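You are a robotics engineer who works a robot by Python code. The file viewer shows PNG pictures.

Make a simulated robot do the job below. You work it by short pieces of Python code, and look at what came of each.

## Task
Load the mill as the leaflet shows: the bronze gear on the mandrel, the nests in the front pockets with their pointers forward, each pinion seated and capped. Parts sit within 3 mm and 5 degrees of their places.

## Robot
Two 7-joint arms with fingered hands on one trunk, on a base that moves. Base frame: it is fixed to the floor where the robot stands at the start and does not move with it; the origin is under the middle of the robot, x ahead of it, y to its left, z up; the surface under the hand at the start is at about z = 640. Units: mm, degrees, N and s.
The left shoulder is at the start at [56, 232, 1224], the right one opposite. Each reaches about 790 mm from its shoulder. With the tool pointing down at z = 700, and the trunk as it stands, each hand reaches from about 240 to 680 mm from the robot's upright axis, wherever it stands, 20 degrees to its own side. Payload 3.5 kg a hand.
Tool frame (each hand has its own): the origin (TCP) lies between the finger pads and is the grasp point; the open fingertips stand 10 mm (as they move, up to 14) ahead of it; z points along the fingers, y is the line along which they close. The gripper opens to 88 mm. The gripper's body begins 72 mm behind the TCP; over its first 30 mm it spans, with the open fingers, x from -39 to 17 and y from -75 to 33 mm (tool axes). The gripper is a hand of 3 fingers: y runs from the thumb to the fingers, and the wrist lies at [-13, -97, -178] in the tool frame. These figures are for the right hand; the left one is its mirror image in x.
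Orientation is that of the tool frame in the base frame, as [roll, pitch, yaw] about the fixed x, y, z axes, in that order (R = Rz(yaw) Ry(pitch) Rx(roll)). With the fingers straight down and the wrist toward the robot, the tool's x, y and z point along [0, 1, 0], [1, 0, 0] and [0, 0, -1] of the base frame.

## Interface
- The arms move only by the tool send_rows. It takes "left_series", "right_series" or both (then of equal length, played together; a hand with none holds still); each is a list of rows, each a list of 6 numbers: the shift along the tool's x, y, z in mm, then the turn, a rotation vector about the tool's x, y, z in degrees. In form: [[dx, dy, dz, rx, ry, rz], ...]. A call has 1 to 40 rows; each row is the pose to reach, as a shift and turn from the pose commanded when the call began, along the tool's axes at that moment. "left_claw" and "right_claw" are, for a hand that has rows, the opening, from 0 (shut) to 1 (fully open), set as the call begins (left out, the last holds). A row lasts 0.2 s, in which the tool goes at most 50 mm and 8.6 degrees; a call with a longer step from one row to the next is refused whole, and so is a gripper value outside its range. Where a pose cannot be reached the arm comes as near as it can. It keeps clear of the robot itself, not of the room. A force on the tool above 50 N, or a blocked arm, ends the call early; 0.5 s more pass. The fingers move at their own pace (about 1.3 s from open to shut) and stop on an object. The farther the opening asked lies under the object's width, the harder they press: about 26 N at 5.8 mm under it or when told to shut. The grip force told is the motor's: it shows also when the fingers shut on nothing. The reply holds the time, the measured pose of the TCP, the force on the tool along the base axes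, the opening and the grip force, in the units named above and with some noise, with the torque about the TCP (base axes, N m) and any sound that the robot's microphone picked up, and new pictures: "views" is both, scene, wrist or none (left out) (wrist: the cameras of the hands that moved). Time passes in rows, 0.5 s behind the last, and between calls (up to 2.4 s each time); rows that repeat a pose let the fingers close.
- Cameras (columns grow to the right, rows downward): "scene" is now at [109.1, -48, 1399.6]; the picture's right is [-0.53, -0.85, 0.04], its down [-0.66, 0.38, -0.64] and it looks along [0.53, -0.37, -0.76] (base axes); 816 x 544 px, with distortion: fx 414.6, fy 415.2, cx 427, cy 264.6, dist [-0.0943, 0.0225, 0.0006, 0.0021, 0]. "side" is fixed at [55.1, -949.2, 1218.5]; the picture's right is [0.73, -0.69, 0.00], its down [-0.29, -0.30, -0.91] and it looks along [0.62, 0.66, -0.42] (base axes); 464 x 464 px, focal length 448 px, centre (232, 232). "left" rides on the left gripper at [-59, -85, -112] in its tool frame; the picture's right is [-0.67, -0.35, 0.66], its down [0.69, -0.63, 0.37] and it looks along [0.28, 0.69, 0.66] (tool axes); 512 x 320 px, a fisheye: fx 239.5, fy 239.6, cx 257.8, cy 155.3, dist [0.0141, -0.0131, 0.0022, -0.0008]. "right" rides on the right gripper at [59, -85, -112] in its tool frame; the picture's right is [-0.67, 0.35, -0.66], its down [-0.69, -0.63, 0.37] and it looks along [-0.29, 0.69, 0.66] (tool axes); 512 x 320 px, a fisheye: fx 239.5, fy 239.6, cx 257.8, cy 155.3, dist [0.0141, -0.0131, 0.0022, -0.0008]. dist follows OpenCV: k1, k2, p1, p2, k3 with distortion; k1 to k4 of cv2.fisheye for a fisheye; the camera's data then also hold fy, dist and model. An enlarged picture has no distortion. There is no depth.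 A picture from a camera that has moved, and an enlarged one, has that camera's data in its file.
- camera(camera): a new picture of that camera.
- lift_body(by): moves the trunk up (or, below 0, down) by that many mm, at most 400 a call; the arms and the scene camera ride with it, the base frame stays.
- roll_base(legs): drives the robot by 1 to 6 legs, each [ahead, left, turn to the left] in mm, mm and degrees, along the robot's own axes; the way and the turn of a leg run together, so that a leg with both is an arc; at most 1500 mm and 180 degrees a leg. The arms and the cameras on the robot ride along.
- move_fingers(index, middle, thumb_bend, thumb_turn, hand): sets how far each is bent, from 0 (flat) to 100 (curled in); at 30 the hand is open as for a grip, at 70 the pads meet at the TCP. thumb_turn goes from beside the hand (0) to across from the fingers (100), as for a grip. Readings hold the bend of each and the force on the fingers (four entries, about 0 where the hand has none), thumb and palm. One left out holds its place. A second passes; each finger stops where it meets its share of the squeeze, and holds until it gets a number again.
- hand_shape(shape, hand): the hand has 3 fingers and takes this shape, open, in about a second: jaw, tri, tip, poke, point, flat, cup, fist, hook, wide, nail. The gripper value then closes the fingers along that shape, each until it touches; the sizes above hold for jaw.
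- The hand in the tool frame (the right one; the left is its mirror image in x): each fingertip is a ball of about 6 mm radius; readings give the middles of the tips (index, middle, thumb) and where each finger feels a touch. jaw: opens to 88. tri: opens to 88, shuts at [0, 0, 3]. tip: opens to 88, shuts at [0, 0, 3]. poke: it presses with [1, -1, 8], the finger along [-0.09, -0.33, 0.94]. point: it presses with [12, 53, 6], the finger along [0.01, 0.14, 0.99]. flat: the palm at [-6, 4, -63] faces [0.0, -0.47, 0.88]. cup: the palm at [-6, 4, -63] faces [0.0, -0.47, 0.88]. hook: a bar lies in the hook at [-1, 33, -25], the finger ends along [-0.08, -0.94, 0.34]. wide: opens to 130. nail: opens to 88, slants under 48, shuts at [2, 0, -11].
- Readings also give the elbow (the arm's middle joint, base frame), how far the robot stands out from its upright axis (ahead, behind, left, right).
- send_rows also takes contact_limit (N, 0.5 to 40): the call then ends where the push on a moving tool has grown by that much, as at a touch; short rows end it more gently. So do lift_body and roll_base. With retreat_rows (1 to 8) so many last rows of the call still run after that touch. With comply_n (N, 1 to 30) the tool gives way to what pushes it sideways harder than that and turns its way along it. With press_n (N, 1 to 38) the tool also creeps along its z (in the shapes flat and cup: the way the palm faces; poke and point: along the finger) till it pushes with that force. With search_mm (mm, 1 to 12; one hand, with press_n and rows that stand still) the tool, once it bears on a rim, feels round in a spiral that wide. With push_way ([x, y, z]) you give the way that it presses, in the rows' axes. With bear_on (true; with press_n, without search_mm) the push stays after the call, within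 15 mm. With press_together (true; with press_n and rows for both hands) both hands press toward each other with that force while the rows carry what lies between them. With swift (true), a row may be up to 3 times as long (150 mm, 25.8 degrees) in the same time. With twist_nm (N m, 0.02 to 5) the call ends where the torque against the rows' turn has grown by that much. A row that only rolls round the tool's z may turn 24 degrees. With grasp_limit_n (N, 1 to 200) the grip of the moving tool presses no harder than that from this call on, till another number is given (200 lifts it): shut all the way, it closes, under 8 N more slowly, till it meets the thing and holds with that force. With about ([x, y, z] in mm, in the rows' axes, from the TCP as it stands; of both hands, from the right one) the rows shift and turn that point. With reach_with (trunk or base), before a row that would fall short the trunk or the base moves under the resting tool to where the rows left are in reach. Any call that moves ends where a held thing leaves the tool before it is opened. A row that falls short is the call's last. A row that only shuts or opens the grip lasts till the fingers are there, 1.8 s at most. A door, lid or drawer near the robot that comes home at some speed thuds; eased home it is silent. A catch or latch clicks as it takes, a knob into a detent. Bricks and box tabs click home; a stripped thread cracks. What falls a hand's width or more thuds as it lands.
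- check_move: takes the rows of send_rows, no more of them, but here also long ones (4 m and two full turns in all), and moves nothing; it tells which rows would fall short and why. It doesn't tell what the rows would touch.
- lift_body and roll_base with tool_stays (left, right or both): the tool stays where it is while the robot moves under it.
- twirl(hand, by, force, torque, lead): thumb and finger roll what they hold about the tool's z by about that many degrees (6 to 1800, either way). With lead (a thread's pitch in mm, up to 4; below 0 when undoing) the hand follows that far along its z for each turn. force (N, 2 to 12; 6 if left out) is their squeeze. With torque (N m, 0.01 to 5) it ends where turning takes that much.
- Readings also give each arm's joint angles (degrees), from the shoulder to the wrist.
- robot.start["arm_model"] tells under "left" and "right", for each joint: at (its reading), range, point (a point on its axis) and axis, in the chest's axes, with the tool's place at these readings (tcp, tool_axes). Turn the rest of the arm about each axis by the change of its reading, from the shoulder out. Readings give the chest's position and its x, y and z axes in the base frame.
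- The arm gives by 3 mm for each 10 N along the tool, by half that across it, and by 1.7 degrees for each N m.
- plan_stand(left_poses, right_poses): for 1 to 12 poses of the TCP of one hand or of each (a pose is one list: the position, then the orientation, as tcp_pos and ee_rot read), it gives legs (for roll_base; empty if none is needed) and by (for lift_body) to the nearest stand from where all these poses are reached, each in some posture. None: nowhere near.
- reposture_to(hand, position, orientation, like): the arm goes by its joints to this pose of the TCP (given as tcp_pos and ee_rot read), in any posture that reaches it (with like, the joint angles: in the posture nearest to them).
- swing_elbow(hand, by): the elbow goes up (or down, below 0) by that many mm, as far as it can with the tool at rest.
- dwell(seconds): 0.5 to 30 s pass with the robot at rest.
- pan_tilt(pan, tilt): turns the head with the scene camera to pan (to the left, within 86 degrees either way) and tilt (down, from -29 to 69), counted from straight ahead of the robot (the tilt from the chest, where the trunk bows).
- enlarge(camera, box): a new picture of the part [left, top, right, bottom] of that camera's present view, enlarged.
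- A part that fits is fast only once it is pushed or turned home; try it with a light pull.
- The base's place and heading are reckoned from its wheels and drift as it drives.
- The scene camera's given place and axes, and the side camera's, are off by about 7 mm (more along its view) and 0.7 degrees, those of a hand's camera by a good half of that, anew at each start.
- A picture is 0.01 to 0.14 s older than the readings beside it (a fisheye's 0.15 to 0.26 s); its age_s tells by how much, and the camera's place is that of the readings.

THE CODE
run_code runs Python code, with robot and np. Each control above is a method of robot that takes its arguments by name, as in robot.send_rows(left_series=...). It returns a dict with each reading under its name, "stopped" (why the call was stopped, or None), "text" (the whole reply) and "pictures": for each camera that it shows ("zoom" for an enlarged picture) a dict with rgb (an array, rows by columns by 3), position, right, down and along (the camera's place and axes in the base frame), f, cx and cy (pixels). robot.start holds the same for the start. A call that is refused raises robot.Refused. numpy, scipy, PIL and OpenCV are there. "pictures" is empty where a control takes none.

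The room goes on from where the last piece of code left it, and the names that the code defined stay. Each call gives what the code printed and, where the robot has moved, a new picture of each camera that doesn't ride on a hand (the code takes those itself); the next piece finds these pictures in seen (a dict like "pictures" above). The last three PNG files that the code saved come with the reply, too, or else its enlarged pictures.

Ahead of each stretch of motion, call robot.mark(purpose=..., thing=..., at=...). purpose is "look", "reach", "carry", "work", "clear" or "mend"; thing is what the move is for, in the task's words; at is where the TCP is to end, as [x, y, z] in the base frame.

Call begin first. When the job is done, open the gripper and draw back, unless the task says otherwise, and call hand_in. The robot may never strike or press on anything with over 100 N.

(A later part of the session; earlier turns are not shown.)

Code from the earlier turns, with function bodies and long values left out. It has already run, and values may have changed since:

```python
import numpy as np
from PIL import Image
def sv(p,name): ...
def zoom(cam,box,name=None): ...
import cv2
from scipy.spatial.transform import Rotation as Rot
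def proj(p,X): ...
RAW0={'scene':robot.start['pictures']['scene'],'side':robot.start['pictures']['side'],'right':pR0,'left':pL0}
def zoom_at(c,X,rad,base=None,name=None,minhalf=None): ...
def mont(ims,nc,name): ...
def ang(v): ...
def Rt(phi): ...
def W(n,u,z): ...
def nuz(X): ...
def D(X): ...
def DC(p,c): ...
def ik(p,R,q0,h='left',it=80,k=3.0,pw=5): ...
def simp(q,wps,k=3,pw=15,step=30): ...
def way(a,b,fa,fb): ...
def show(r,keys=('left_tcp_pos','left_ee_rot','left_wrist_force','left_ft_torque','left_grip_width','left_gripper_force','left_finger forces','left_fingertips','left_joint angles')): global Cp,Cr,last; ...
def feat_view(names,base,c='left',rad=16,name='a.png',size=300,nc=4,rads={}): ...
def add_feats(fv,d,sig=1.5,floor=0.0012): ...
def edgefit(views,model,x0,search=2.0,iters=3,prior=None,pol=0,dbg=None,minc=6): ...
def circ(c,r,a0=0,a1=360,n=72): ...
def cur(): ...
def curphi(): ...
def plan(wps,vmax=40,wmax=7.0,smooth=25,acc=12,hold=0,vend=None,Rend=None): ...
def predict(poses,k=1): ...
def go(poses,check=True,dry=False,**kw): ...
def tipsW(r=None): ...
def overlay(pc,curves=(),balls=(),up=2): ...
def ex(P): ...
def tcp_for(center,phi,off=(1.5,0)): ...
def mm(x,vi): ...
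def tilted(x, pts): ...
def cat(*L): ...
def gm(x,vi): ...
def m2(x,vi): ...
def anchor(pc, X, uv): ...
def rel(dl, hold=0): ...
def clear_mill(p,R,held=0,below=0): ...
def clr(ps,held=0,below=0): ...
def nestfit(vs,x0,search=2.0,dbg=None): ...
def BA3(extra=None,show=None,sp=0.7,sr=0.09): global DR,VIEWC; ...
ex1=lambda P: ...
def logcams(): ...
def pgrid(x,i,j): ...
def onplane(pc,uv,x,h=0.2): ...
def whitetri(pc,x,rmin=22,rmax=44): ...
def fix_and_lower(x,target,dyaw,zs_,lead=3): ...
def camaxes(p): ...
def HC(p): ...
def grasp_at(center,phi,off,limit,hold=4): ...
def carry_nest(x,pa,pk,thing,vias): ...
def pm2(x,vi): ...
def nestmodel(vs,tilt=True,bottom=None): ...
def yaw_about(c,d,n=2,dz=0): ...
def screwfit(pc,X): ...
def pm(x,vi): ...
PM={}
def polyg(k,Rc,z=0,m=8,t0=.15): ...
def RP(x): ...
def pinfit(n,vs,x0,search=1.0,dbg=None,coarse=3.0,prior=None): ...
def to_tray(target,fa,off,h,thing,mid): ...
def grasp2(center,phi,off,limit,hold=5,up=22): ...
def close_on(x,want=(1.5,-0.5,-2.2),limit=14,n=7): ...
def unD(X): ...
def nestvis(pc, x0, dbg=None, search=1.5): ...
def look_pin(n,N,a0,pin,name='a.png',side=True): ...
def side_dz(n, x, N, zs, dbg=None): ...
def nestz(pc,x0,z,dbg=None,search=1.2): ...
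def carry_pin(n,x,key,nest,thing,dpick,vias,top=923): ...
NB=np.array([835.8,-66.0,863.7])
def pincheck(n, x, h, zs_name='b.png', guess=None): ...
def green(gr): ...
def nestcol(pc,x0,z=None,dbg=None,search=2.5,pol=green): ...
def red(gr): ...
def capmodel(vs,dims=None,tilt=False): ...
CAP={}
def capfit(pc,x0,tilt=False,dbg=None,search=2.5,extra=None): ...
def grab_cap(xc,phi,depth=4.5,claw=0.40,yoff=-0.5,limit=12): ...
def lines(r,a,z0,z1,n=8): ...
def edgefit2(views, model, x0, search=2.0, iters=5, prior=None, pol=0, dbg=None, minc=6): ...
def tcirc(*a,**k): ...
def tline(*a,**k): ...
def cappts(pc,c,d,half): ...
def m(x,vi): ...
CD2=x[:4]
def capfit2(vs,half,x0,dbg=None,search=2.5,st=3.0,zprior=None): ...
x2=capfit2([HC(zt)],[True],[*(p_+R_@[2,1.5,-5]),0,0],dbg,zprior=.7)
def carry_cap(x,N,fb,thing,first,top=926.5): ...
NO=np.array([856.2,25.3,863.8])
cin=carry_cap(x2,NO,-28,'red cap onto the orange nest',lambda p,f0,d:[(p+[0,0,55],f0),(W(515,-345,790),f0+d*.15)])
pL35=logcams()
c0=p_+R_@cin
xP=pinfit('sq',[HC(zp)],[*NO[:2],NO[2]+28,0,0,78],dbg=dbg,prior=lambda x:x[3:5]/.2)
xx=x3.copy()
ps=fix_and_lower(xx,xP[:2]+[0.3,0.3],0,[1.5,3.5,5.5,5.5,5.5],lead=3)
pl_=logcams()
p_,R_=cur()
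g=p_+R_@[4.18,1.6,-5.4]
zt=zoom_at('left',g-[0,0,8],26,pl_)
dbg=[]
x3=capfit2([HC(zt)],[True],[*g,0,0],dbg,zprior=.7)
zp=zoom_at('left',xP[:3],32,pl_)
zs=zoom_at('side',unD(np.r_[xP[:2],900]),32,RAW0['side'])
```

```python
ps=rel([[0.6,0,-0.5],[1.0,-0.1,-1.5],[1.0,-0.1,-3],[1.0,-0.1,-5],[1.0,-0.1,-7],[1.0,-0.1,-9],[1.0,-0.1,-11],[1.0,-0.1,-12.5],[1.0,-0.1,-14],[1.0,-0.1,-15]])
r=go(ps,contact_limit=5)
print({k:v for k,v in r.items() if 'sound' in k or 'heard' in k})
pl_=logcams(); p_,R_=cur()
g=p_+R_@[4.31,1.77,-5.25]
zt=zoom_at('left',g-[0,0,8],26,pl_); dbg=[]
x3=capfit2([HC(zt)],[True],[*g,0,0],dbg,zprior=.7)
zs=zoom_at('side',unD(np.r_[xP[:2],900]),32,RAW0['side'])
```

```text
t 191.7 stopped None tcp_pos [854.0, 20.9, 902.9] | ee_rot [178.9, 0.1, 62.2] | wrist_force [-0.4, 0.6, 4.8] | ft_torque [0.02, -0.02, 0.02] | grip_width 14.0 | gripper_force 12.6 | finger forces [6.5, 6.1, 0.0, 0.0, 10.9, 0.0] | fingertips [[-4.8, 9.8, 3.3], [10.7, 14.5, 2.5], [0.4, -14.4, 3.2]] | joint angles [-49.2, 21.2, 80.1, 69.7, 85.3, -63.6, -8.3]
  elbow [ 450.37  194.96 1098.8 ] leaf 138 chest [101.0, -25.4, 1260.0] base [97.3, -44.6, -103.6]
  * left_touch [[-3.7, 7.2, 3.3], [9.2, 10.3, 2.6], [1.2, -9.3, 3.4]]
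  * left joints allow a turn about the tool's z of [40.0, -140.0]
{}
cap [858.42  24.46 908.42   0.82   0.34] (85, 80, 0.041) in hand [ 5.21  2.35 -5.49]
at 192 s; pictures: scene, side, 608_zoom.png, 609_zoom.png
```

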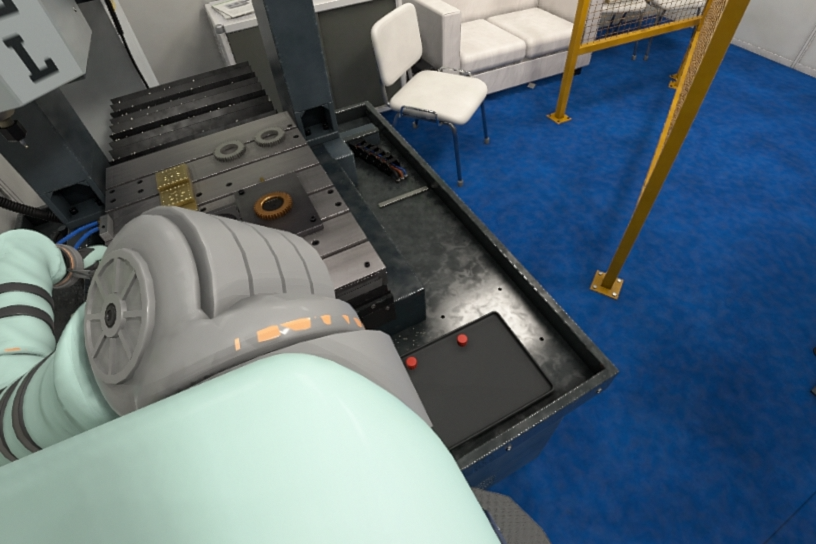

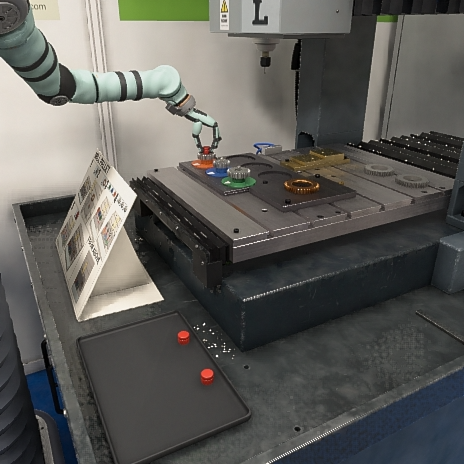

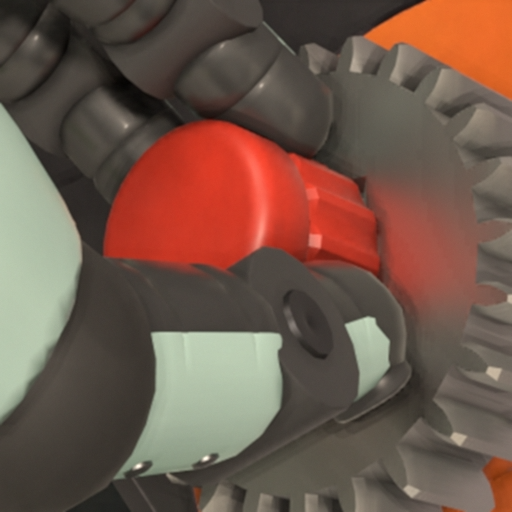

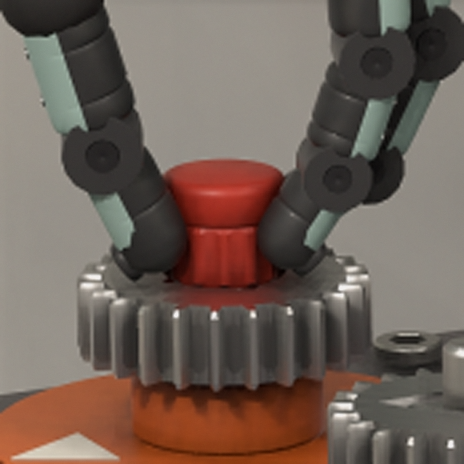

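```python
dbg=[]
xs=capfit2([DC(zs,'side')],[False],[856.2,24,909.5,0,0],dbg)
zp=zoom_at('left',xP[:3],32,pl_)
xP3=pinfit('sq',[HC(zp)],[857.5,24.4,892,0,0,77.6],dbg=dbg,prior=lambda x:x[3:5]/.2)
zz=zoom_at('left',x3[:3]+[0,0,-17]+R_@[-8,0,0],12,pl_)
print(r['text'][:1500])
```

```text
cap [867.63  40.52 905.09   1.42  -2.11] (84, 69, 0.075) in hand [23.71  2.94 -2.17]
sq [857.05  24.38 891.53  -0.3    0.22  77.76] (299, 254, 0.056) in hand [ 4.52  0.86 11.38]
time_s: 191.7
left_tcp_pos: [854.0, 20.9, 902.9]
left_ee_rot: [178.9, 0.1, 62.2]
left_wrist_force: [-0.4, 0.6, 4.8]
left_ft_torque: [0.02, -0.02, 0.02]
left_grip_width: 14.0
left_gripper_force: 12.6
left_shape: jaw
left_bend: [67.0, 64.0, 63.0, 100.0]
left_finger forces: [6.5, 6.1, 0.0, 0.0, 10.9, 0.0]
left_fingertips: [[-4.8, 9.8, 3.3], [10.7, 14.5, 2.5], [0.4, -14.4, 3.2]]
left_touch: [[-3.7, 7.2, 3.3], [9.2, 10.3, 2.6], [1.2, -9.3, 3.4]]
left_joint angles: [-49.2, 21.2, 80.1, 69.7, 85.3, -63.6, -8.3]
left_elbow: [482.4, 90.2, 1098.8]
right_tcp_pos: [-376.2, -261.4, 1099.6]
right_ee_rot: [-180.0, -0.3, -13.6]
right_wrist_force: [0.2, 0.0, 0.4]
right_ft_torque: [0.01, 0.04, -0.01]
right_grip_width: 87.7
right_gripper_force: 0.0
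right_shape: jaw
right_bend: [30.0, 30.0, 30.0, 97.0]
right_finger forces: [0.1, 0.0, 0.0, 0.0, 0.1, 0.0]
right_fingertips: [[5.1, 49.0, 1.7], [-8.7, 49.6, 3.1], [-0.7, -50.7, 0.7]]
right_joint angles: [9.0, 142.2, -38.2, 136.4, 59.5, -9.1, 76.1]
right_elbow: [-335.6, 26.2, 1489.0]
left joints allow a turn about the tool's z of: [40.0, -140.0]
trunk travel left (down, up): [-335.0, 119.0]
robot x, y, heading: [97.3, -44.6, -103.6]
stands out: [386.0, 328.0, 768.0, 512.0]
chest position: [101.0, -25.4, 1260.0]
chest axes: [[-0.2346, -0.9713, -0.0386], [0.972, -0.2348, 0.0005], [-0.0096, -0.0374, 0.9993]]
head pan, tilt: [61.9, 48.1]
at 192 s; pictures: 611_zoom.png, 612_zoom.png
```

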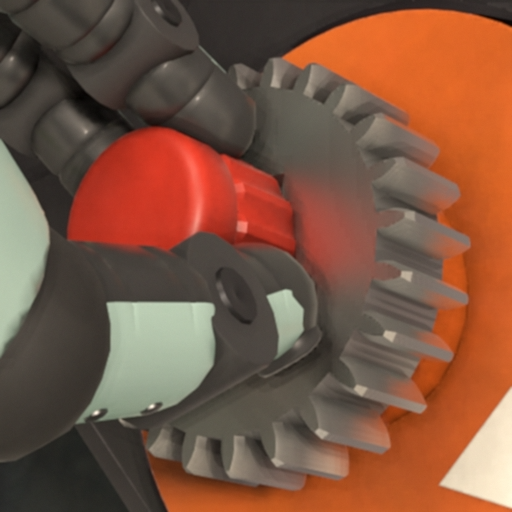

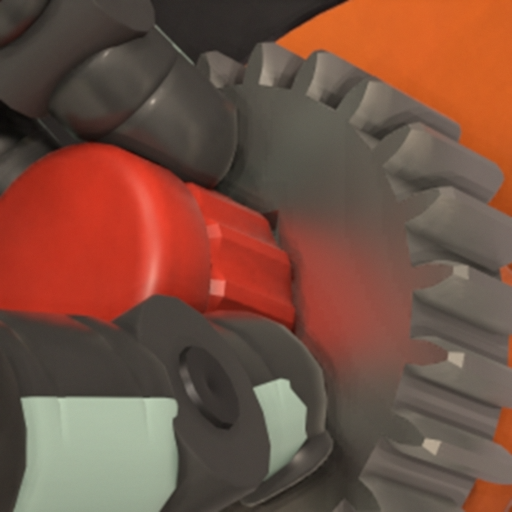

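```python
p_,R_=cur()
robot.mark(purpose='clear',thing='cap on the orange nest',at=[float(p_[0]),float(p_[1]),942.0])
r=robot.send_rows(left_series=[[0,0,-1.0,0,0,0]],left_claw=0.42); show(r)
zs=zoom_at('side',unD(np.r_[xP[:2],900]),32,RAW0['side'])
print(CAP)
ps=to_tray(np.r_[CAP['c2'][:2],661.7],-55,(2,0),26,'second cap',W(515,-340,770))
print(ps[-1][0])
```

```text
t 192.4 stopped None tcp_pos [854.2, 21.5, 903.3] | ee_rot [179.1, 0.1, 62.2] | wrist_force [-0.7, -0.6, 2.0] | ft_torque [-0.01, 0.01, -0.02] | grip_width 17.2 | gripper_force 0.0 | finger forces [0.3, 0.1, 0.0, 0.1, 2.1, 0.0] | fingertips [[-5.6, 11.8, 2.5], [9.1, 16.1, 3.2], [-0.4, -15.7, 2.8]] | joint angles [-49.2, 21.3, 80.1, 69.5, 85.4, -63.6, -8.5]
  elbow [ 455.91  197.66 1099.8 ] leaf 138 chest [101.7, -25.6, 1259.8] base [97.3, -44.6, -103.6]
  * left_touch [None, None, [-2.1, -17.1, 8.1]]
  * left joints allow a turn about the tool's z of [40.0, -140.0]
{'c1': array([ 499.39, -343.54,  661.92,   10.97,   17.74,   10.73]), 'c2': array([ 466.6 , -460.16,  661.78,   11.04,   17.66,   10.67]), 'c3': array([ 411.44, -449.72,  661.69,   11.07,   17.81,   10.5 ])}
27 pred err 0.0 margin 14 leaf 63 q [ -8.  11.  13.  82.   1. -53.  59.] elbow [410. -15. 965.]
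[35. 53. 67. 68. 68. 67. 59. 52. 57. 65. 65. 61. 56. 53. 54. 64. 80. 95. 91. 97. 96. 84. 72. 66. 65. 65. 65.]
[[-0.0, -0.0, 6.0], [-2.0, -3.0, 24.0], [-15.0, -24.0, 37.0], [-35.0, -57.0, 38.0], [-56.0, -91.0, 37.0]]
[ 464.96 -461.3   687.7 ]
at 193 s; pictures: scene, side, 614_zoom.png
```

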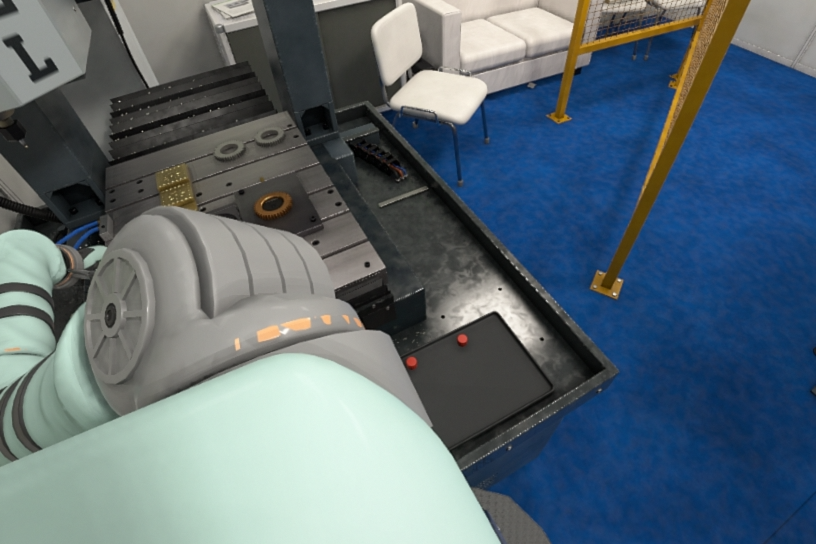

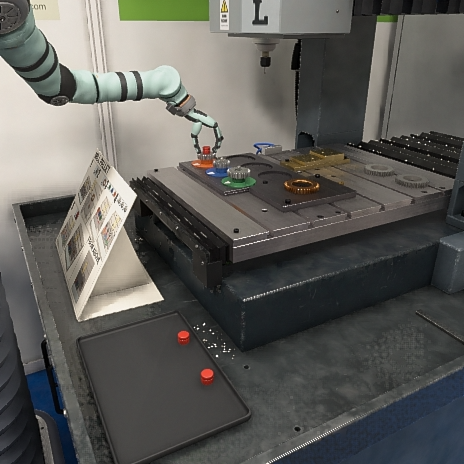

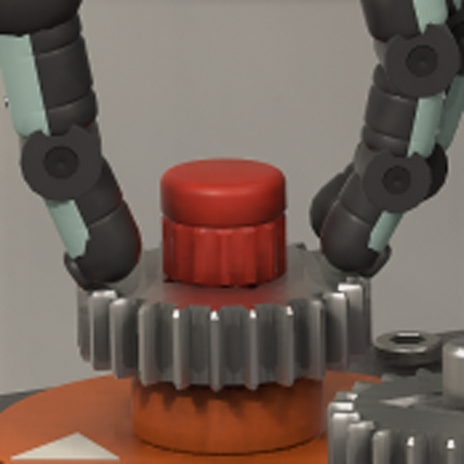

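```python
r=go(ps)
pl_=logcams(); c=np.r_[CAP['c2'][:2],661.7]
zt=zoom_at('left',c-[0,0,8],30,pl_); dbg=[]
xc=capfit(HC(zt),np.r_[c,0,0],dbg=dbg)
zo=zoom('side',[180,135,265,200])
mont(dbg,1,'a.png')
```

```text
t 199.0 stopped None tcp_pos [464.6, -460.6, 683.3] | ee_rot [180.0, -0.2, 35.2] | wrist_force [0.1, -0.6, 0.0] | ft_torque [-0.01, -0.01, -0.01] | grip_width 37.4 | gripper_force 0.1 | finger forces [0.0, 0.0, 0.0, 0.1, 0.1, 0.0] | fingertips [[-4.7, 24.8, 2.9], [9.3, 24.3, 3.1], [0.0, -25.2, 2.0]] | joint angles [-9.4, 17.3, 5.1, 82.1, 2.6, -54.6, 69.1]
  elbow [438.75 -12.69 975.5 ] leaf 47 chest [100.8, -27.6, 1258.7] base [97.3, -44.6, -103.6]
  * left_mean force [-0.11, -0.03, -0.08]
  * right_mean force [0.14, 0.15, -0.04]
  * left joints allow a turn about the tool's z of [60.0, -120.0]
  * heard snap
cap [ 468.42 -460.04  660.51    0.      0.  ] (59, 52, 0.043) in hand [ 3.36  1.75 22.8 ]
at 199 s; pictures: scene, side, a.png
```

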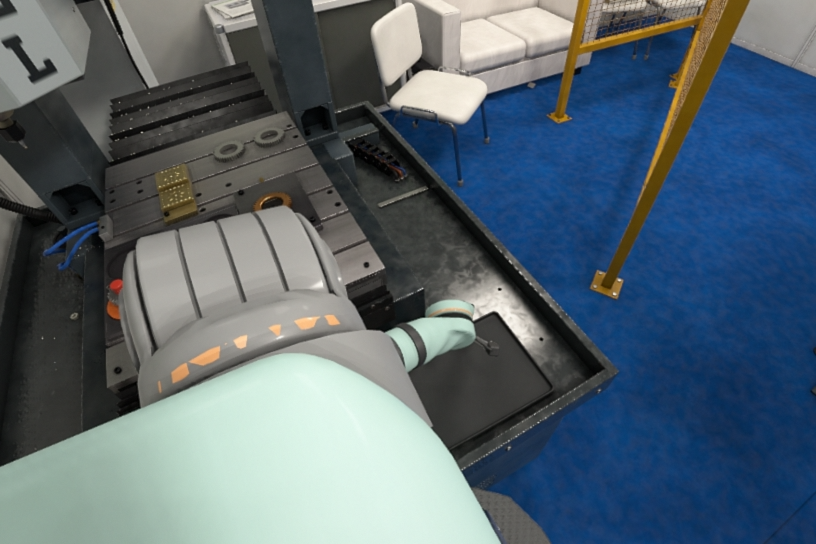

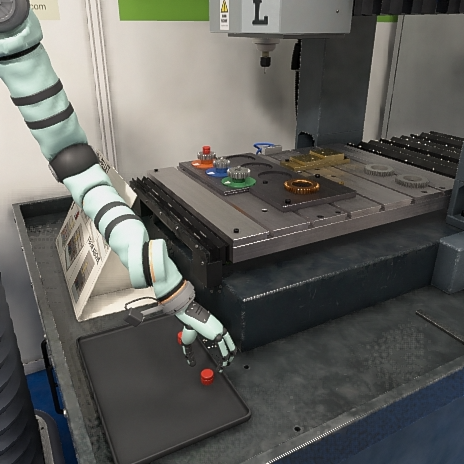

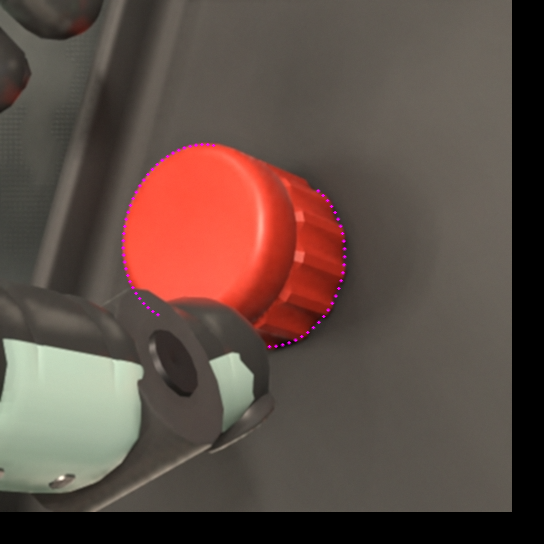

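```python
print(r['text'][-900:])
zs1=zoom_at('side',unD(np.r_[xP[:2],900]),32,RAW0['side'])
zo=zoom('side',[180,135,265,200])
z3=zoom('scene',[95,270,145,330])
a=np.asarray(zs['rgb']).astype(int); b=np.asarray(zs1['rgb']).astype(int)
for im in (a,b):
    m=(im[...,0]>im[...,1]*1.9)&(im[...,0]>90); m[300:]=False; m[:,:150]=False; m[:,300:]=False
    ys,xs_=np.nonzero(m); print(ys.min(),xs_.min(),xs_.max())
```

```text
09.7, 975.5]
right_tcp_pos: [-375.1, -263.8, 1098.8]
right_ee_rot: [-179.9, -0.2, -13.6]
right_wrist_force: [-0.8, -0.3, 0.7]
right_mean force: [0.14, 0.15, -0.04]
right_ft_torque: [-0.03, 0.01, 0.03]
right_grip_width: 87.7
right_gripper_force: 0.1
right_shape: jaw
right_bend: [30.0, 30.0, 30.0, 97.0]
right_finger forces: [0.1, 0.0, 0.0, 0.0, 0.1, 0.1]
right_fingertips: [[5.1, 49.0, 1.7], [-8.7, 49.6, 3.1], [-0.7, -50.7, 0.7]]
right_joint angles: [9.1, 142.0, -38.2, 136.4, 59.4, -9.3, 76.2]
right_elbow: [-339.4, 29.1, 1488.2]
left joints allow a turn about the tool's z of: [60.0, -120.0]
trunk travel left (down, up): [-335.0, 119.0]
robot x, y, heading: [97.3, -44.6, -103.6]
stands out: [388.0, 261.0, 506.0, 512.0]
chest position: [100.8, -27.6, 1258.7]
chest axes: [[-0.2346, -0.9713, -0.0398], [0.972, -0.2348, 0.0003], [-0.0096, -0.0387, 0.9992]]
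head pan, tilt: [61.9, 48.1]
heard: snap
161 162 284
160 162 285
at 199 s; pictures: 623_zoom.png, 624_zoom.png, 625_zoom.png
```

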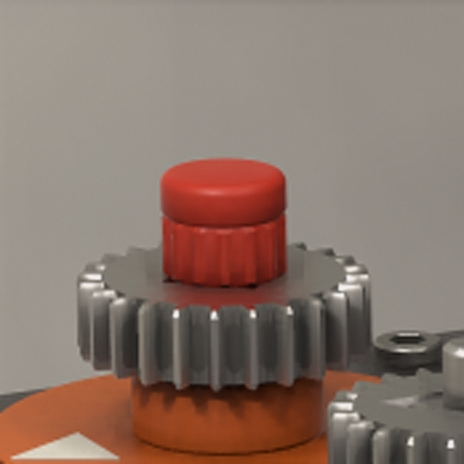

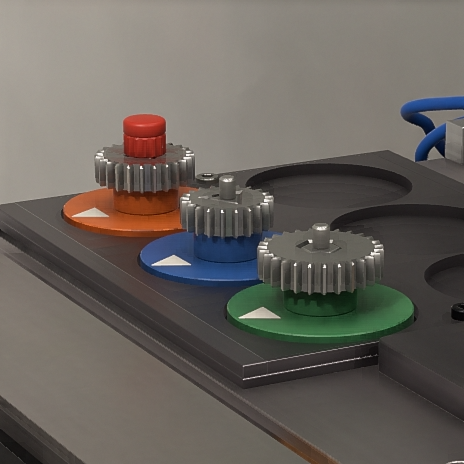

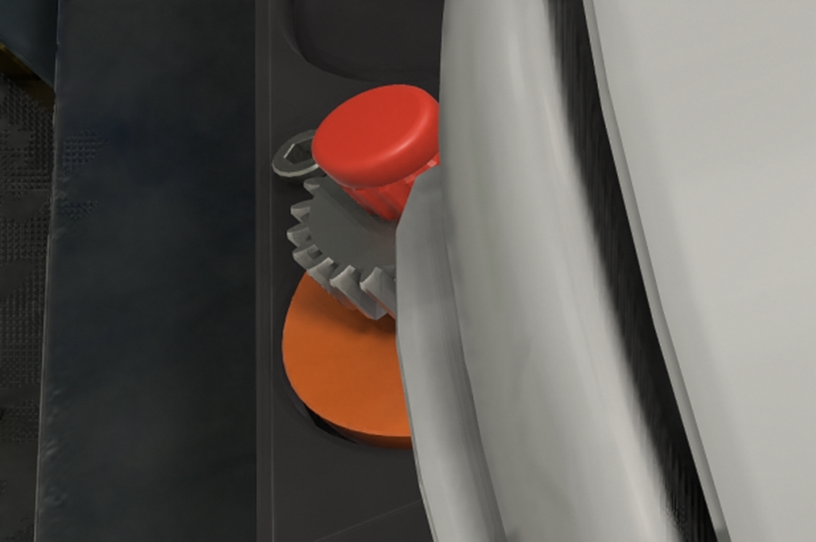

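```python
x2=grab_cap(xc,-55,depth=3.2,claw=0.40,yoff=0.3,limit=12)
p_,R_=cur(); pl_=logcams(); g=p_+R_@[2,1.5,-3.7]
zt=zoom_at('left',g-[0,0,8],26,pl_); dbg=[]
x3=capfit2([HC(zt)],[True],[*g,0,0],dbg,zprior=.7)
mont(dbg,1,'a.png')
```

```text
t 201.2 stopped stopped in row 7 (left hand): the force on the tool changed by as much as was asked; the commanded pose now lies on the row's line, as far along as the tool got tcp_pos [464.2, -461.2, 660.1] | ee_rot [180.0, -0.3, 34.6] | wrist_force [-2.2, -0.6, 2.7] | ft_torque [-0.01, -0.06, -0.02] | grip_width 35.5 | gripper_force 0.0 | finger forces [0.0, 2.9, 0.0, 0.1, 0.1, 0.1] | fingertips [[-5.7, 23.1, 3.0], [9.3, 21.5, 2.6], [0.5, -24.2, 2.2]] | joint angles [-7.5, 17.2, 4.3, 75.3, -1.0, -48.7, 69.5]
  elbow [434.03 -24.43 974.1 ] leaf 47 chest [100.3, -27.5, 1258.7] base [97.3, -44.6, -103.6]
  * left_touch [None, [12.9, 27.1, 6.7], None]
  * left joints allow a turn about the tool's z of [120.0, -110.0]
  * stopped in row 7 (left hand) the force on the tool changed by as much as was asked; the commanded pose now lies on the row's line, as far along as the tool got
cap [ 466.62 -461.64  660.79    0.      0.  ] (64, 61, 0.037) in hand [ 1.75  1.73 -0.68]
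cap [ 466.03 -461.42  660.98    0.31    0.59] (88, 85, 0.027) in hand [ 1.39  1.22 -0.87]
at 201 s; pictures: scene, side, a.png
```

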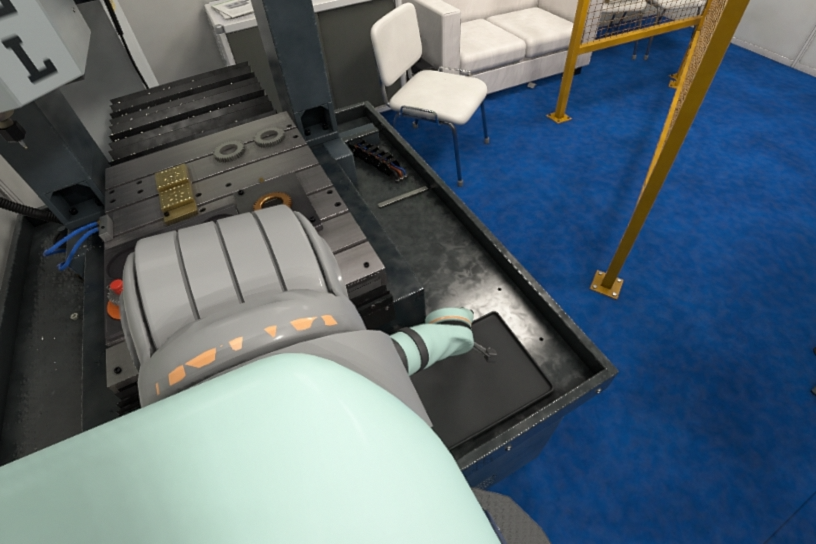

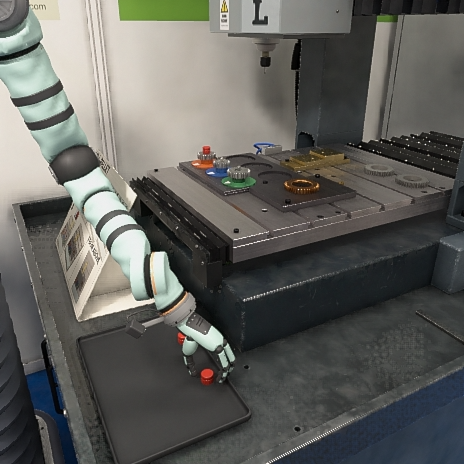

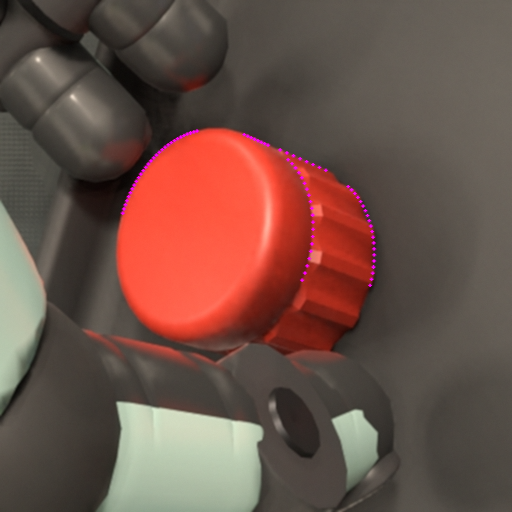

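```python
p_,R_=cur()
d=R_@np.array([-0.4,0.0,0.0])
ps=rel([[0,0,0],[*(d[:2]*.3),-0.5],[*(d[:2]*.7),-1.5],[*d[:2],-2.2]],hold=3)
r=go(ps,left_claw=0.0,grasp_limit_n=12)
p_,R_=cur(); pl_=logcams(); g=p_+R_@[2,1.5,-3.2]
zt=zoom_at('left',g-[0,0,8],26,pl_); dbg=[]
x3=capfit2([HC(zt)],[True],[*g,0,0],dbg,zprior=.7)
mont(dbg,1,'a.png')
```

```text
t 203.4 stopped None tcp_pos [464.7, -461.7, 659.2] | ee_rot [179.8, -0.1, 34.7] | wrist_force [1.9, 0.6, 3.5] | ft_torque [-0.02, -0.01, 0.03] | grip_width 13.3 | gripper_force 11.7 | finger forces [7.4, 5.2, 0.0, 0.0, 11.6, 0.0] | fingertips [[-6.6, 13.0, 3.3], [9.2, 10.8, 4.0], [-0.8, -15.1, 1.9]] | joint angles [-7.2, 17.1, 4.3, 74.7, -1.3, -48.4, 69.6]
  elbow [438.19 -23.79 972.9 ] leaf 47 chest [100.5, -27.2, 1258.7] base [97.3, -44.6, -103.6]
  * left_mean force [0.66, 0.17, 3.6]
  * left_touch [[-5.3, 8.9, 3.8], [7.2, 7.7, 3.6], [-2.1, -10.3, 2.9]]
  * right_mean force [-0.1, -0.09, 0.14]
  * left joints allow a turn about the tool's z of [110.0, -110.0]
cap [ 465.92 -462.69  660.91   -0.14    0.49] (88, 85, 0.029) in hand [ 0.44  1.52 -1.7 ]
at 203 s; pictures: scene, side, a.png
```

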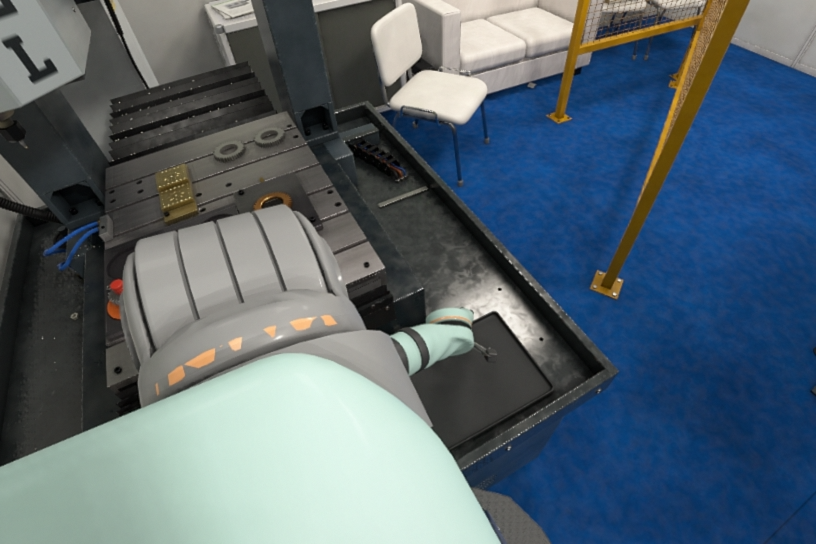

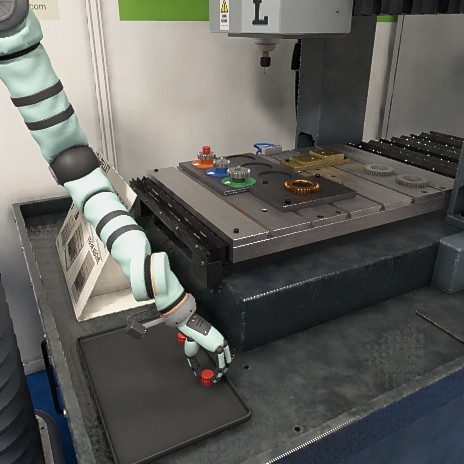

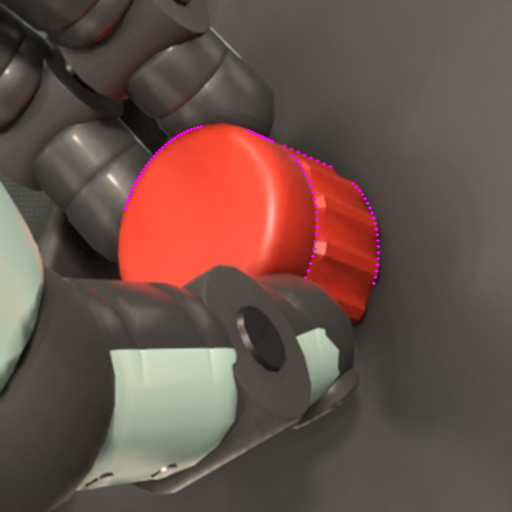

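```python
cin=carry_cap(x3,NB,-28,'second cap onto the blue nest',first=lambda p,f0,d:[(p+[0,0,55],f0),(W(515,-345,790),f0+d*.15)],top=928.5)
pl_=logcams(); p_,R_=cur(); g=p_+R_@cin
zt=zoom_at('left',g-[0,0,8],26,pl_); dbg=[]
x3=capfit2([HC(zt)],[True],[*g,0,0],dbg,zprior=.7)
zp=zoom_at('left',np.r_[NB[:2],892],32,pl_); dbg2=[]
xP=pinfit('tri',[HC(zp)],[*NB[:2],892,0,0,138.6],dbg=dbg2,prior=lambda x:x[3:5]/.2,coarse=4.0)
zs=zoom_at('side',unD(np.r_[xP[:2],903]),32,RAW0['side'])
mont(dbg,1,'a.png'); mont(dbg2,1,'b.png'); Image.fromarray(np.asarray(zs['rgb'])).save('c.png') if 'Image' in globals() else None
```

```text
26 pred err 0.0 margin 18 leaf 47 q [-43.  20.  81.  87.  73. -75.  13.] elbow [ 453.  177. 1073.]
[ 65.  65.  72.  90. 102.  98.  97.  83.  80.  68.  60.  65.  69.  68.  60.  57.  57.  57.  66.  70.  70.  65.  55.  51.  51.  51.]
t 209.3 stopped None tcp_pos [835.2, -67.8, 926.0] | ee_rot [-179.9, -0.2, 61.9] | wrist_force [0.6, 0.7, -0.7] | ft_torque [0.0, 0.0, -0.01] | grip_width 13.1 | gripper_force 11.8 | finger forces [7.9, 5.3, 0.0, 0.0, 11.3, 0.0] | fingertips [[-5.3, 12.3, 2.8], [8.7, 10.6, 3.7], [-0.8, -15.1, 1.9]] | joint angles [-47.0, 21.0, 76.1, 86.3, 74.6, -70.2, 13.8]
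  elbow [ 452.72  187.81 1089.8 ] leaf 140 chest [101.9, -25.4, 1260.5] base [97.3, -44.6, -103.6]
  * left_mean force [-0.05, 0.21, -0.11]
  * left_touch [[-3.8, 8.3, 3.5], [7.8, 8.5, 3.8], [-0.4, -11.4, 2.7]]
  * right_mean force [0.15, 0.05, 0.2]
  * left joints allow a turn about the tool's z of [80.0, -150.0]
cap [837.16 -68.39 925.13   2.64   1.57] (80, 69, 0.071) in hand [0.4  2.01 0.86]
tri [834.23 -69.12 893.36   0.01  -0.02 138.7 ] (345, 304, 0.05) in hand [-1.73 -0.17 32.64]
at 209 s; pictures: scene, side, a.png, b.png, c.png
```

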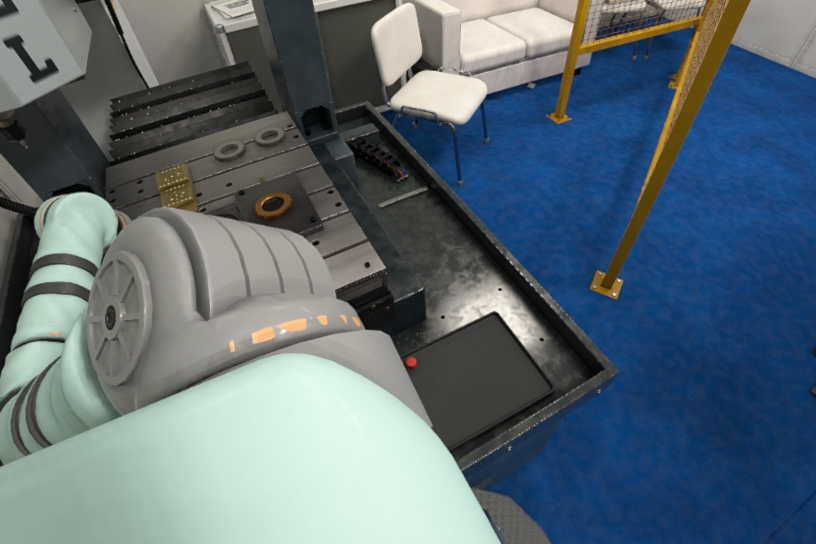

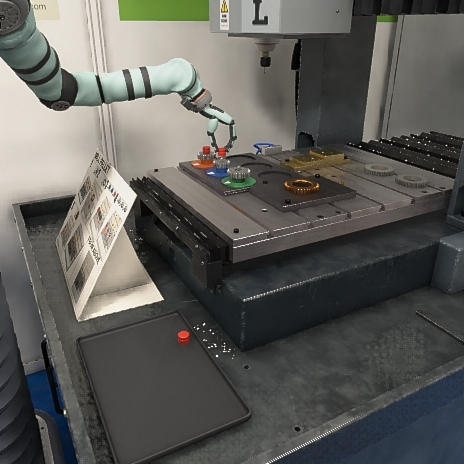

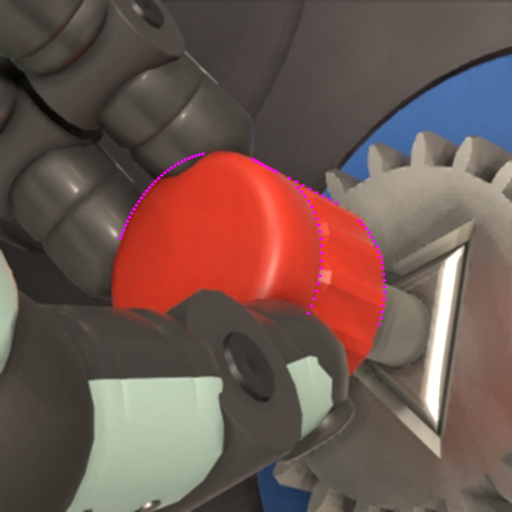

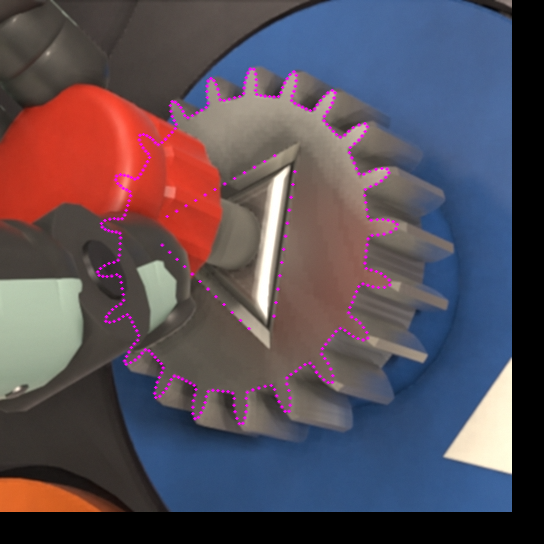

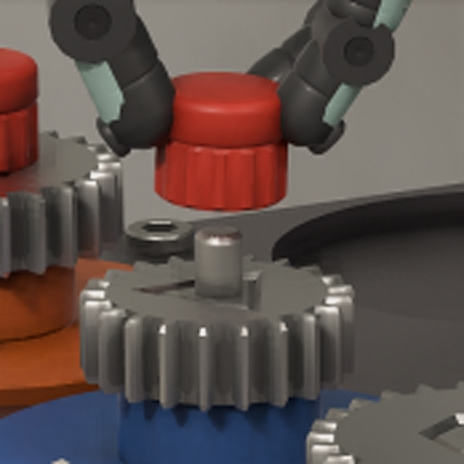

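```python
def cappts3(pc,c,d,kind):
    a=ang(pc['position']-c); R1,HB,HH,R2=d; v=pc['position']-c; el=np.arctan2(v[2],np.hypot(*v[:2])); e=1.6
    top=lambda a0,a1,n:tcirc([0,0,-e+e*np.cos(el)],R1-e+e*np.sin(el),a0,a1,n)
    if kind=='h': return cat(top(a+95,a+118,10),top(a+150,a+205,26),tline(R1,a+86,-2.5,-HB+.5),tline(R2+.3,a+86,-HB-1.5,-HH+1),tcirc([0,0,-HB],R1-.2,a-5,a+70,20),tcirc([0,0,-HH],R2,a+5,a+70,20))
    return cat(top(a+125,a+235,36),tline(R2+.2,a+89,-HB-4,-HH+1),tline(R2+.2,a-89,-HB-4,-HH+1),tcirc([0,0,-HB],R1-.2,a-45,a+45,20),tcirc([0,0,-HH],R2,a-65,a+65,24))
def capfit3(vs,kinds,x0,offs=None,dbg=None,search=2.0,st=4.0):
    x0=np.array(x0,float); offs=offs or [np.zeros(3)]*len(vs)
    def m(x,vi):
        X,Tn=cappts3(vs[vi],x[:3],CD2,kinds[vi]); R=Rot.from_rotvec(np.radians([x[3],x[4],0])).as_matrix(); return X@R.T+x[:3]+offs[vi],Tn@R.T
    x,info=edgefit2(vs,m,x0,search=search,iters=8,pol=red,dbg=dbg,prior=lambda x:np.r_[x[3:5]/st])
    p_,R_=cur(); R=Rot.from_rotvec(np.radians([x[3],x[4],0])).as_matrix()
    print('cap',x,info,'in hand',R_.T@(x[:3]-p_),'bottom',x[:3]+R@[0,0,-17.3]); return x
def sideoff(zs,xP,n):
    """offset that makes the side view agree with the hand camera's pinion (across the view only)"""
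    pc=DC(zs,'side'); m=PM[n]; A,Nn=m['xy'],m['nn']; R=RP(xP); d=xP[:3]-pc['position']; d/=np.linalg.norm(d)
    e1=np.cross(d,[0,0,1]); e1/=np.linalg.norm(e1); e2=np.cross(e1,d)
    return pc,e1,e2
pc,e1,e2=sideoff(zs,xP,'tri')
ptop=np.r_[xP[:2],xP[2]+9.2]
X=np.array([ptop+e1*4,ptop-e1*4,ptop,xP[:3]]); print(proj(pc,X))
im=overlay(pc,[PM['tri']['xy']@RP(xP).T+xP[:3],X],up=2); Image.fromarray(im).save('a.png')
```

```text
[[253.05 234.26]
 [204.24 234.37]
 [228.65 234.32]
 [228.95 289.01]]
at 209 s; pictures: a.png
```

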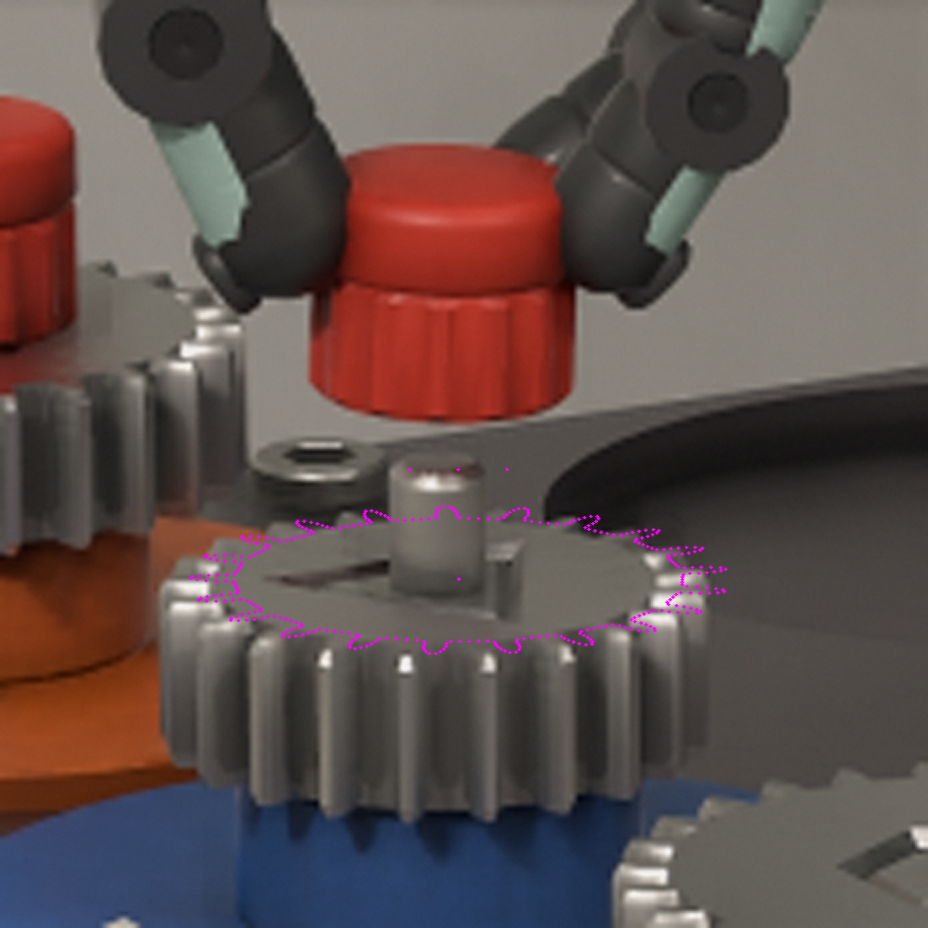

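```python
sc=48.8/8; off=e1*(218.6-228.65)/sc+e2*(234.3-233.5)/sc
dbg=[]
xa=capfit3([HC(zt)],['h'],[*(p_+R_@[0.5,1.5,-1]),0,0],dbg=dbg,st=3)
xb=capfit3([HC(zt),pc],['h','s'],xa,offs=[np.zeros(3),off],dbg=dbg,st=6)
print('pinion',xP, e1)
mont(dbg,3,'a.png')
```

```text
cap [837.25 -68.42 925.08   2.75   1.72] (91, 86, 0.062) in hand [0.41 2.1  0.92] bottom [836.73 -67.59 907.8 ]
cap [835.9  -68.47 926.29   3.17   0.11] (186, 166, 0.073) in hand [-0.26  0.94 -0.3 ] bottom [835.87 -67.52 909.02]
pinion [834.23 -69.12 893.36   0.01  -0.02 138.7 ] [ 0.76 -0.64  0.  ]
at 209 s; pictures: a.png
```

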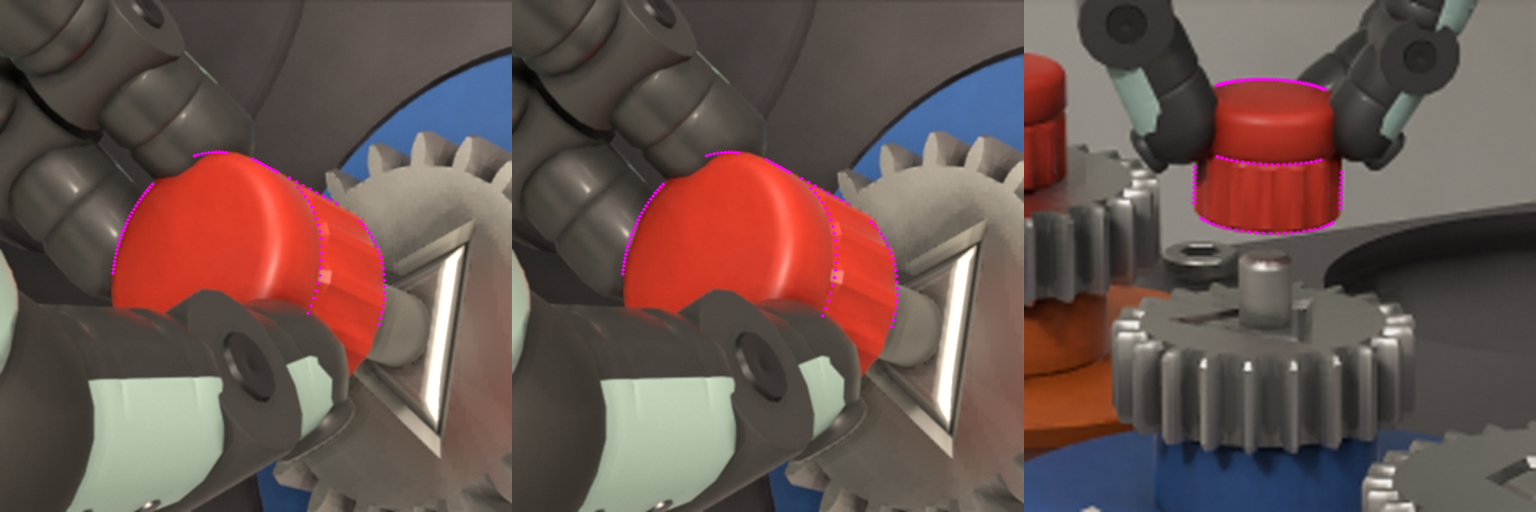

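```python
xx=xb.copy(); xx[3:5]=[2.8,0.5]
p0,R0=cur(); cin=R0.T@(xb[:3]-p0)
ps=fix_and_lower(xx,xP[:2],0,[1.2,3.0,4.8,4.8,4.8],lead=3)
r=go(ps)
pl_=logcams(); p_,R_=cur(); g=p_+R_@cin
zt=zoom_at('left',g-[0,0,8],26,pl_); zp=zoom_at('left',xP[:3],32,pl_); dbg=[]; dbg2=[]
xP2=pinfit('tri',[HC(zp)],xP,dbg=dbg2,prior=lambda x:x[3:5]/.2)
zs=zoom_at('side',unD(np.r_[xP[:2],903]),32,RAW0['side']); pc=DC(zs,'side')
def sideoffset(pc,xP,uv):
    ptop=np.r_[xP[:2],xP[2]+9.2]; d=ptop-pc['position']; d/=np.linalg.norm(d); e1=np.cross(d,[0,0,1]); e1/=np.linalg.norm(e1); e2=np.cross(e1,d)
    u0=proj(pc,ptop[None])[0]; J=np.stack([proj(pc,(ptop+e)[None])[0]-u0 for e in (e1,e2)],1); a=np.linalg.solve(J,np.array(uv)-u0); return e1*a[0]+e2*a[1]
off=sideoffset(pc,xP2,(218.6,233.5))
xb=capfit3([HC(zt),pc],['h','s'],[*g,0,0],offs=[np.zeros(3),off],dbg=dbg,st=6)
mont(dbg,2,'a.png'); mont(dbg2,1,'b.png')
```

```text
t 210.4 stopped None tcp_pos [834.0, -66.9, 921.5] | ee_rot [178.7, 2.1, 61.7] | wrist_force [0.1, 0.2, 0.1] | ft_torque [-0.01, -0.02, 0.02] | grip_width 13.1 | gripper_force 12.1 | finger forces [7.2, 6.0, 0.1, 0.0, 11.4, 0.0] | fingertips [[-5.3, 12.3, 2.8], [9.2, 10.9, 3.8], [-0.1, -15.4, 1.6]] | joint angles [-46.3, 20.0, 76.7, 85.4, 76.5, -68.2, 11.1]
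  elbow [ 448.4   186.52 1084.7 ] leaf 135 chest [101.9, -25.4, 1260.5] base [97.3, -44.6, -103.6]
  * left_mean force [0.33, -0.42, -0.17]
  * left_touch [[-4.2, 8.7, 3.9], [6.8, 8.7, 3.4], [0.4, -11.5, 3.4]]
  * right_mean force [0.2, -0.3, -0.04]
  * left joints allow a turn about the tool's z of [80.0, -160.0]
tri [834.73 -66.3  893.6    0.     0.17 138.58] (321, 284, 0.054) in hand [ 1.9  -0.27 27.85]
cap [834.68 -67.03 921.76   0.59   0.6 ] (187, 150, 0.099) in hand [ 0.19  0.66 -0.26] bottom [834.5  -66.86 904.46]
at 210 s; pictures: scene, side, a.png, b.png
```

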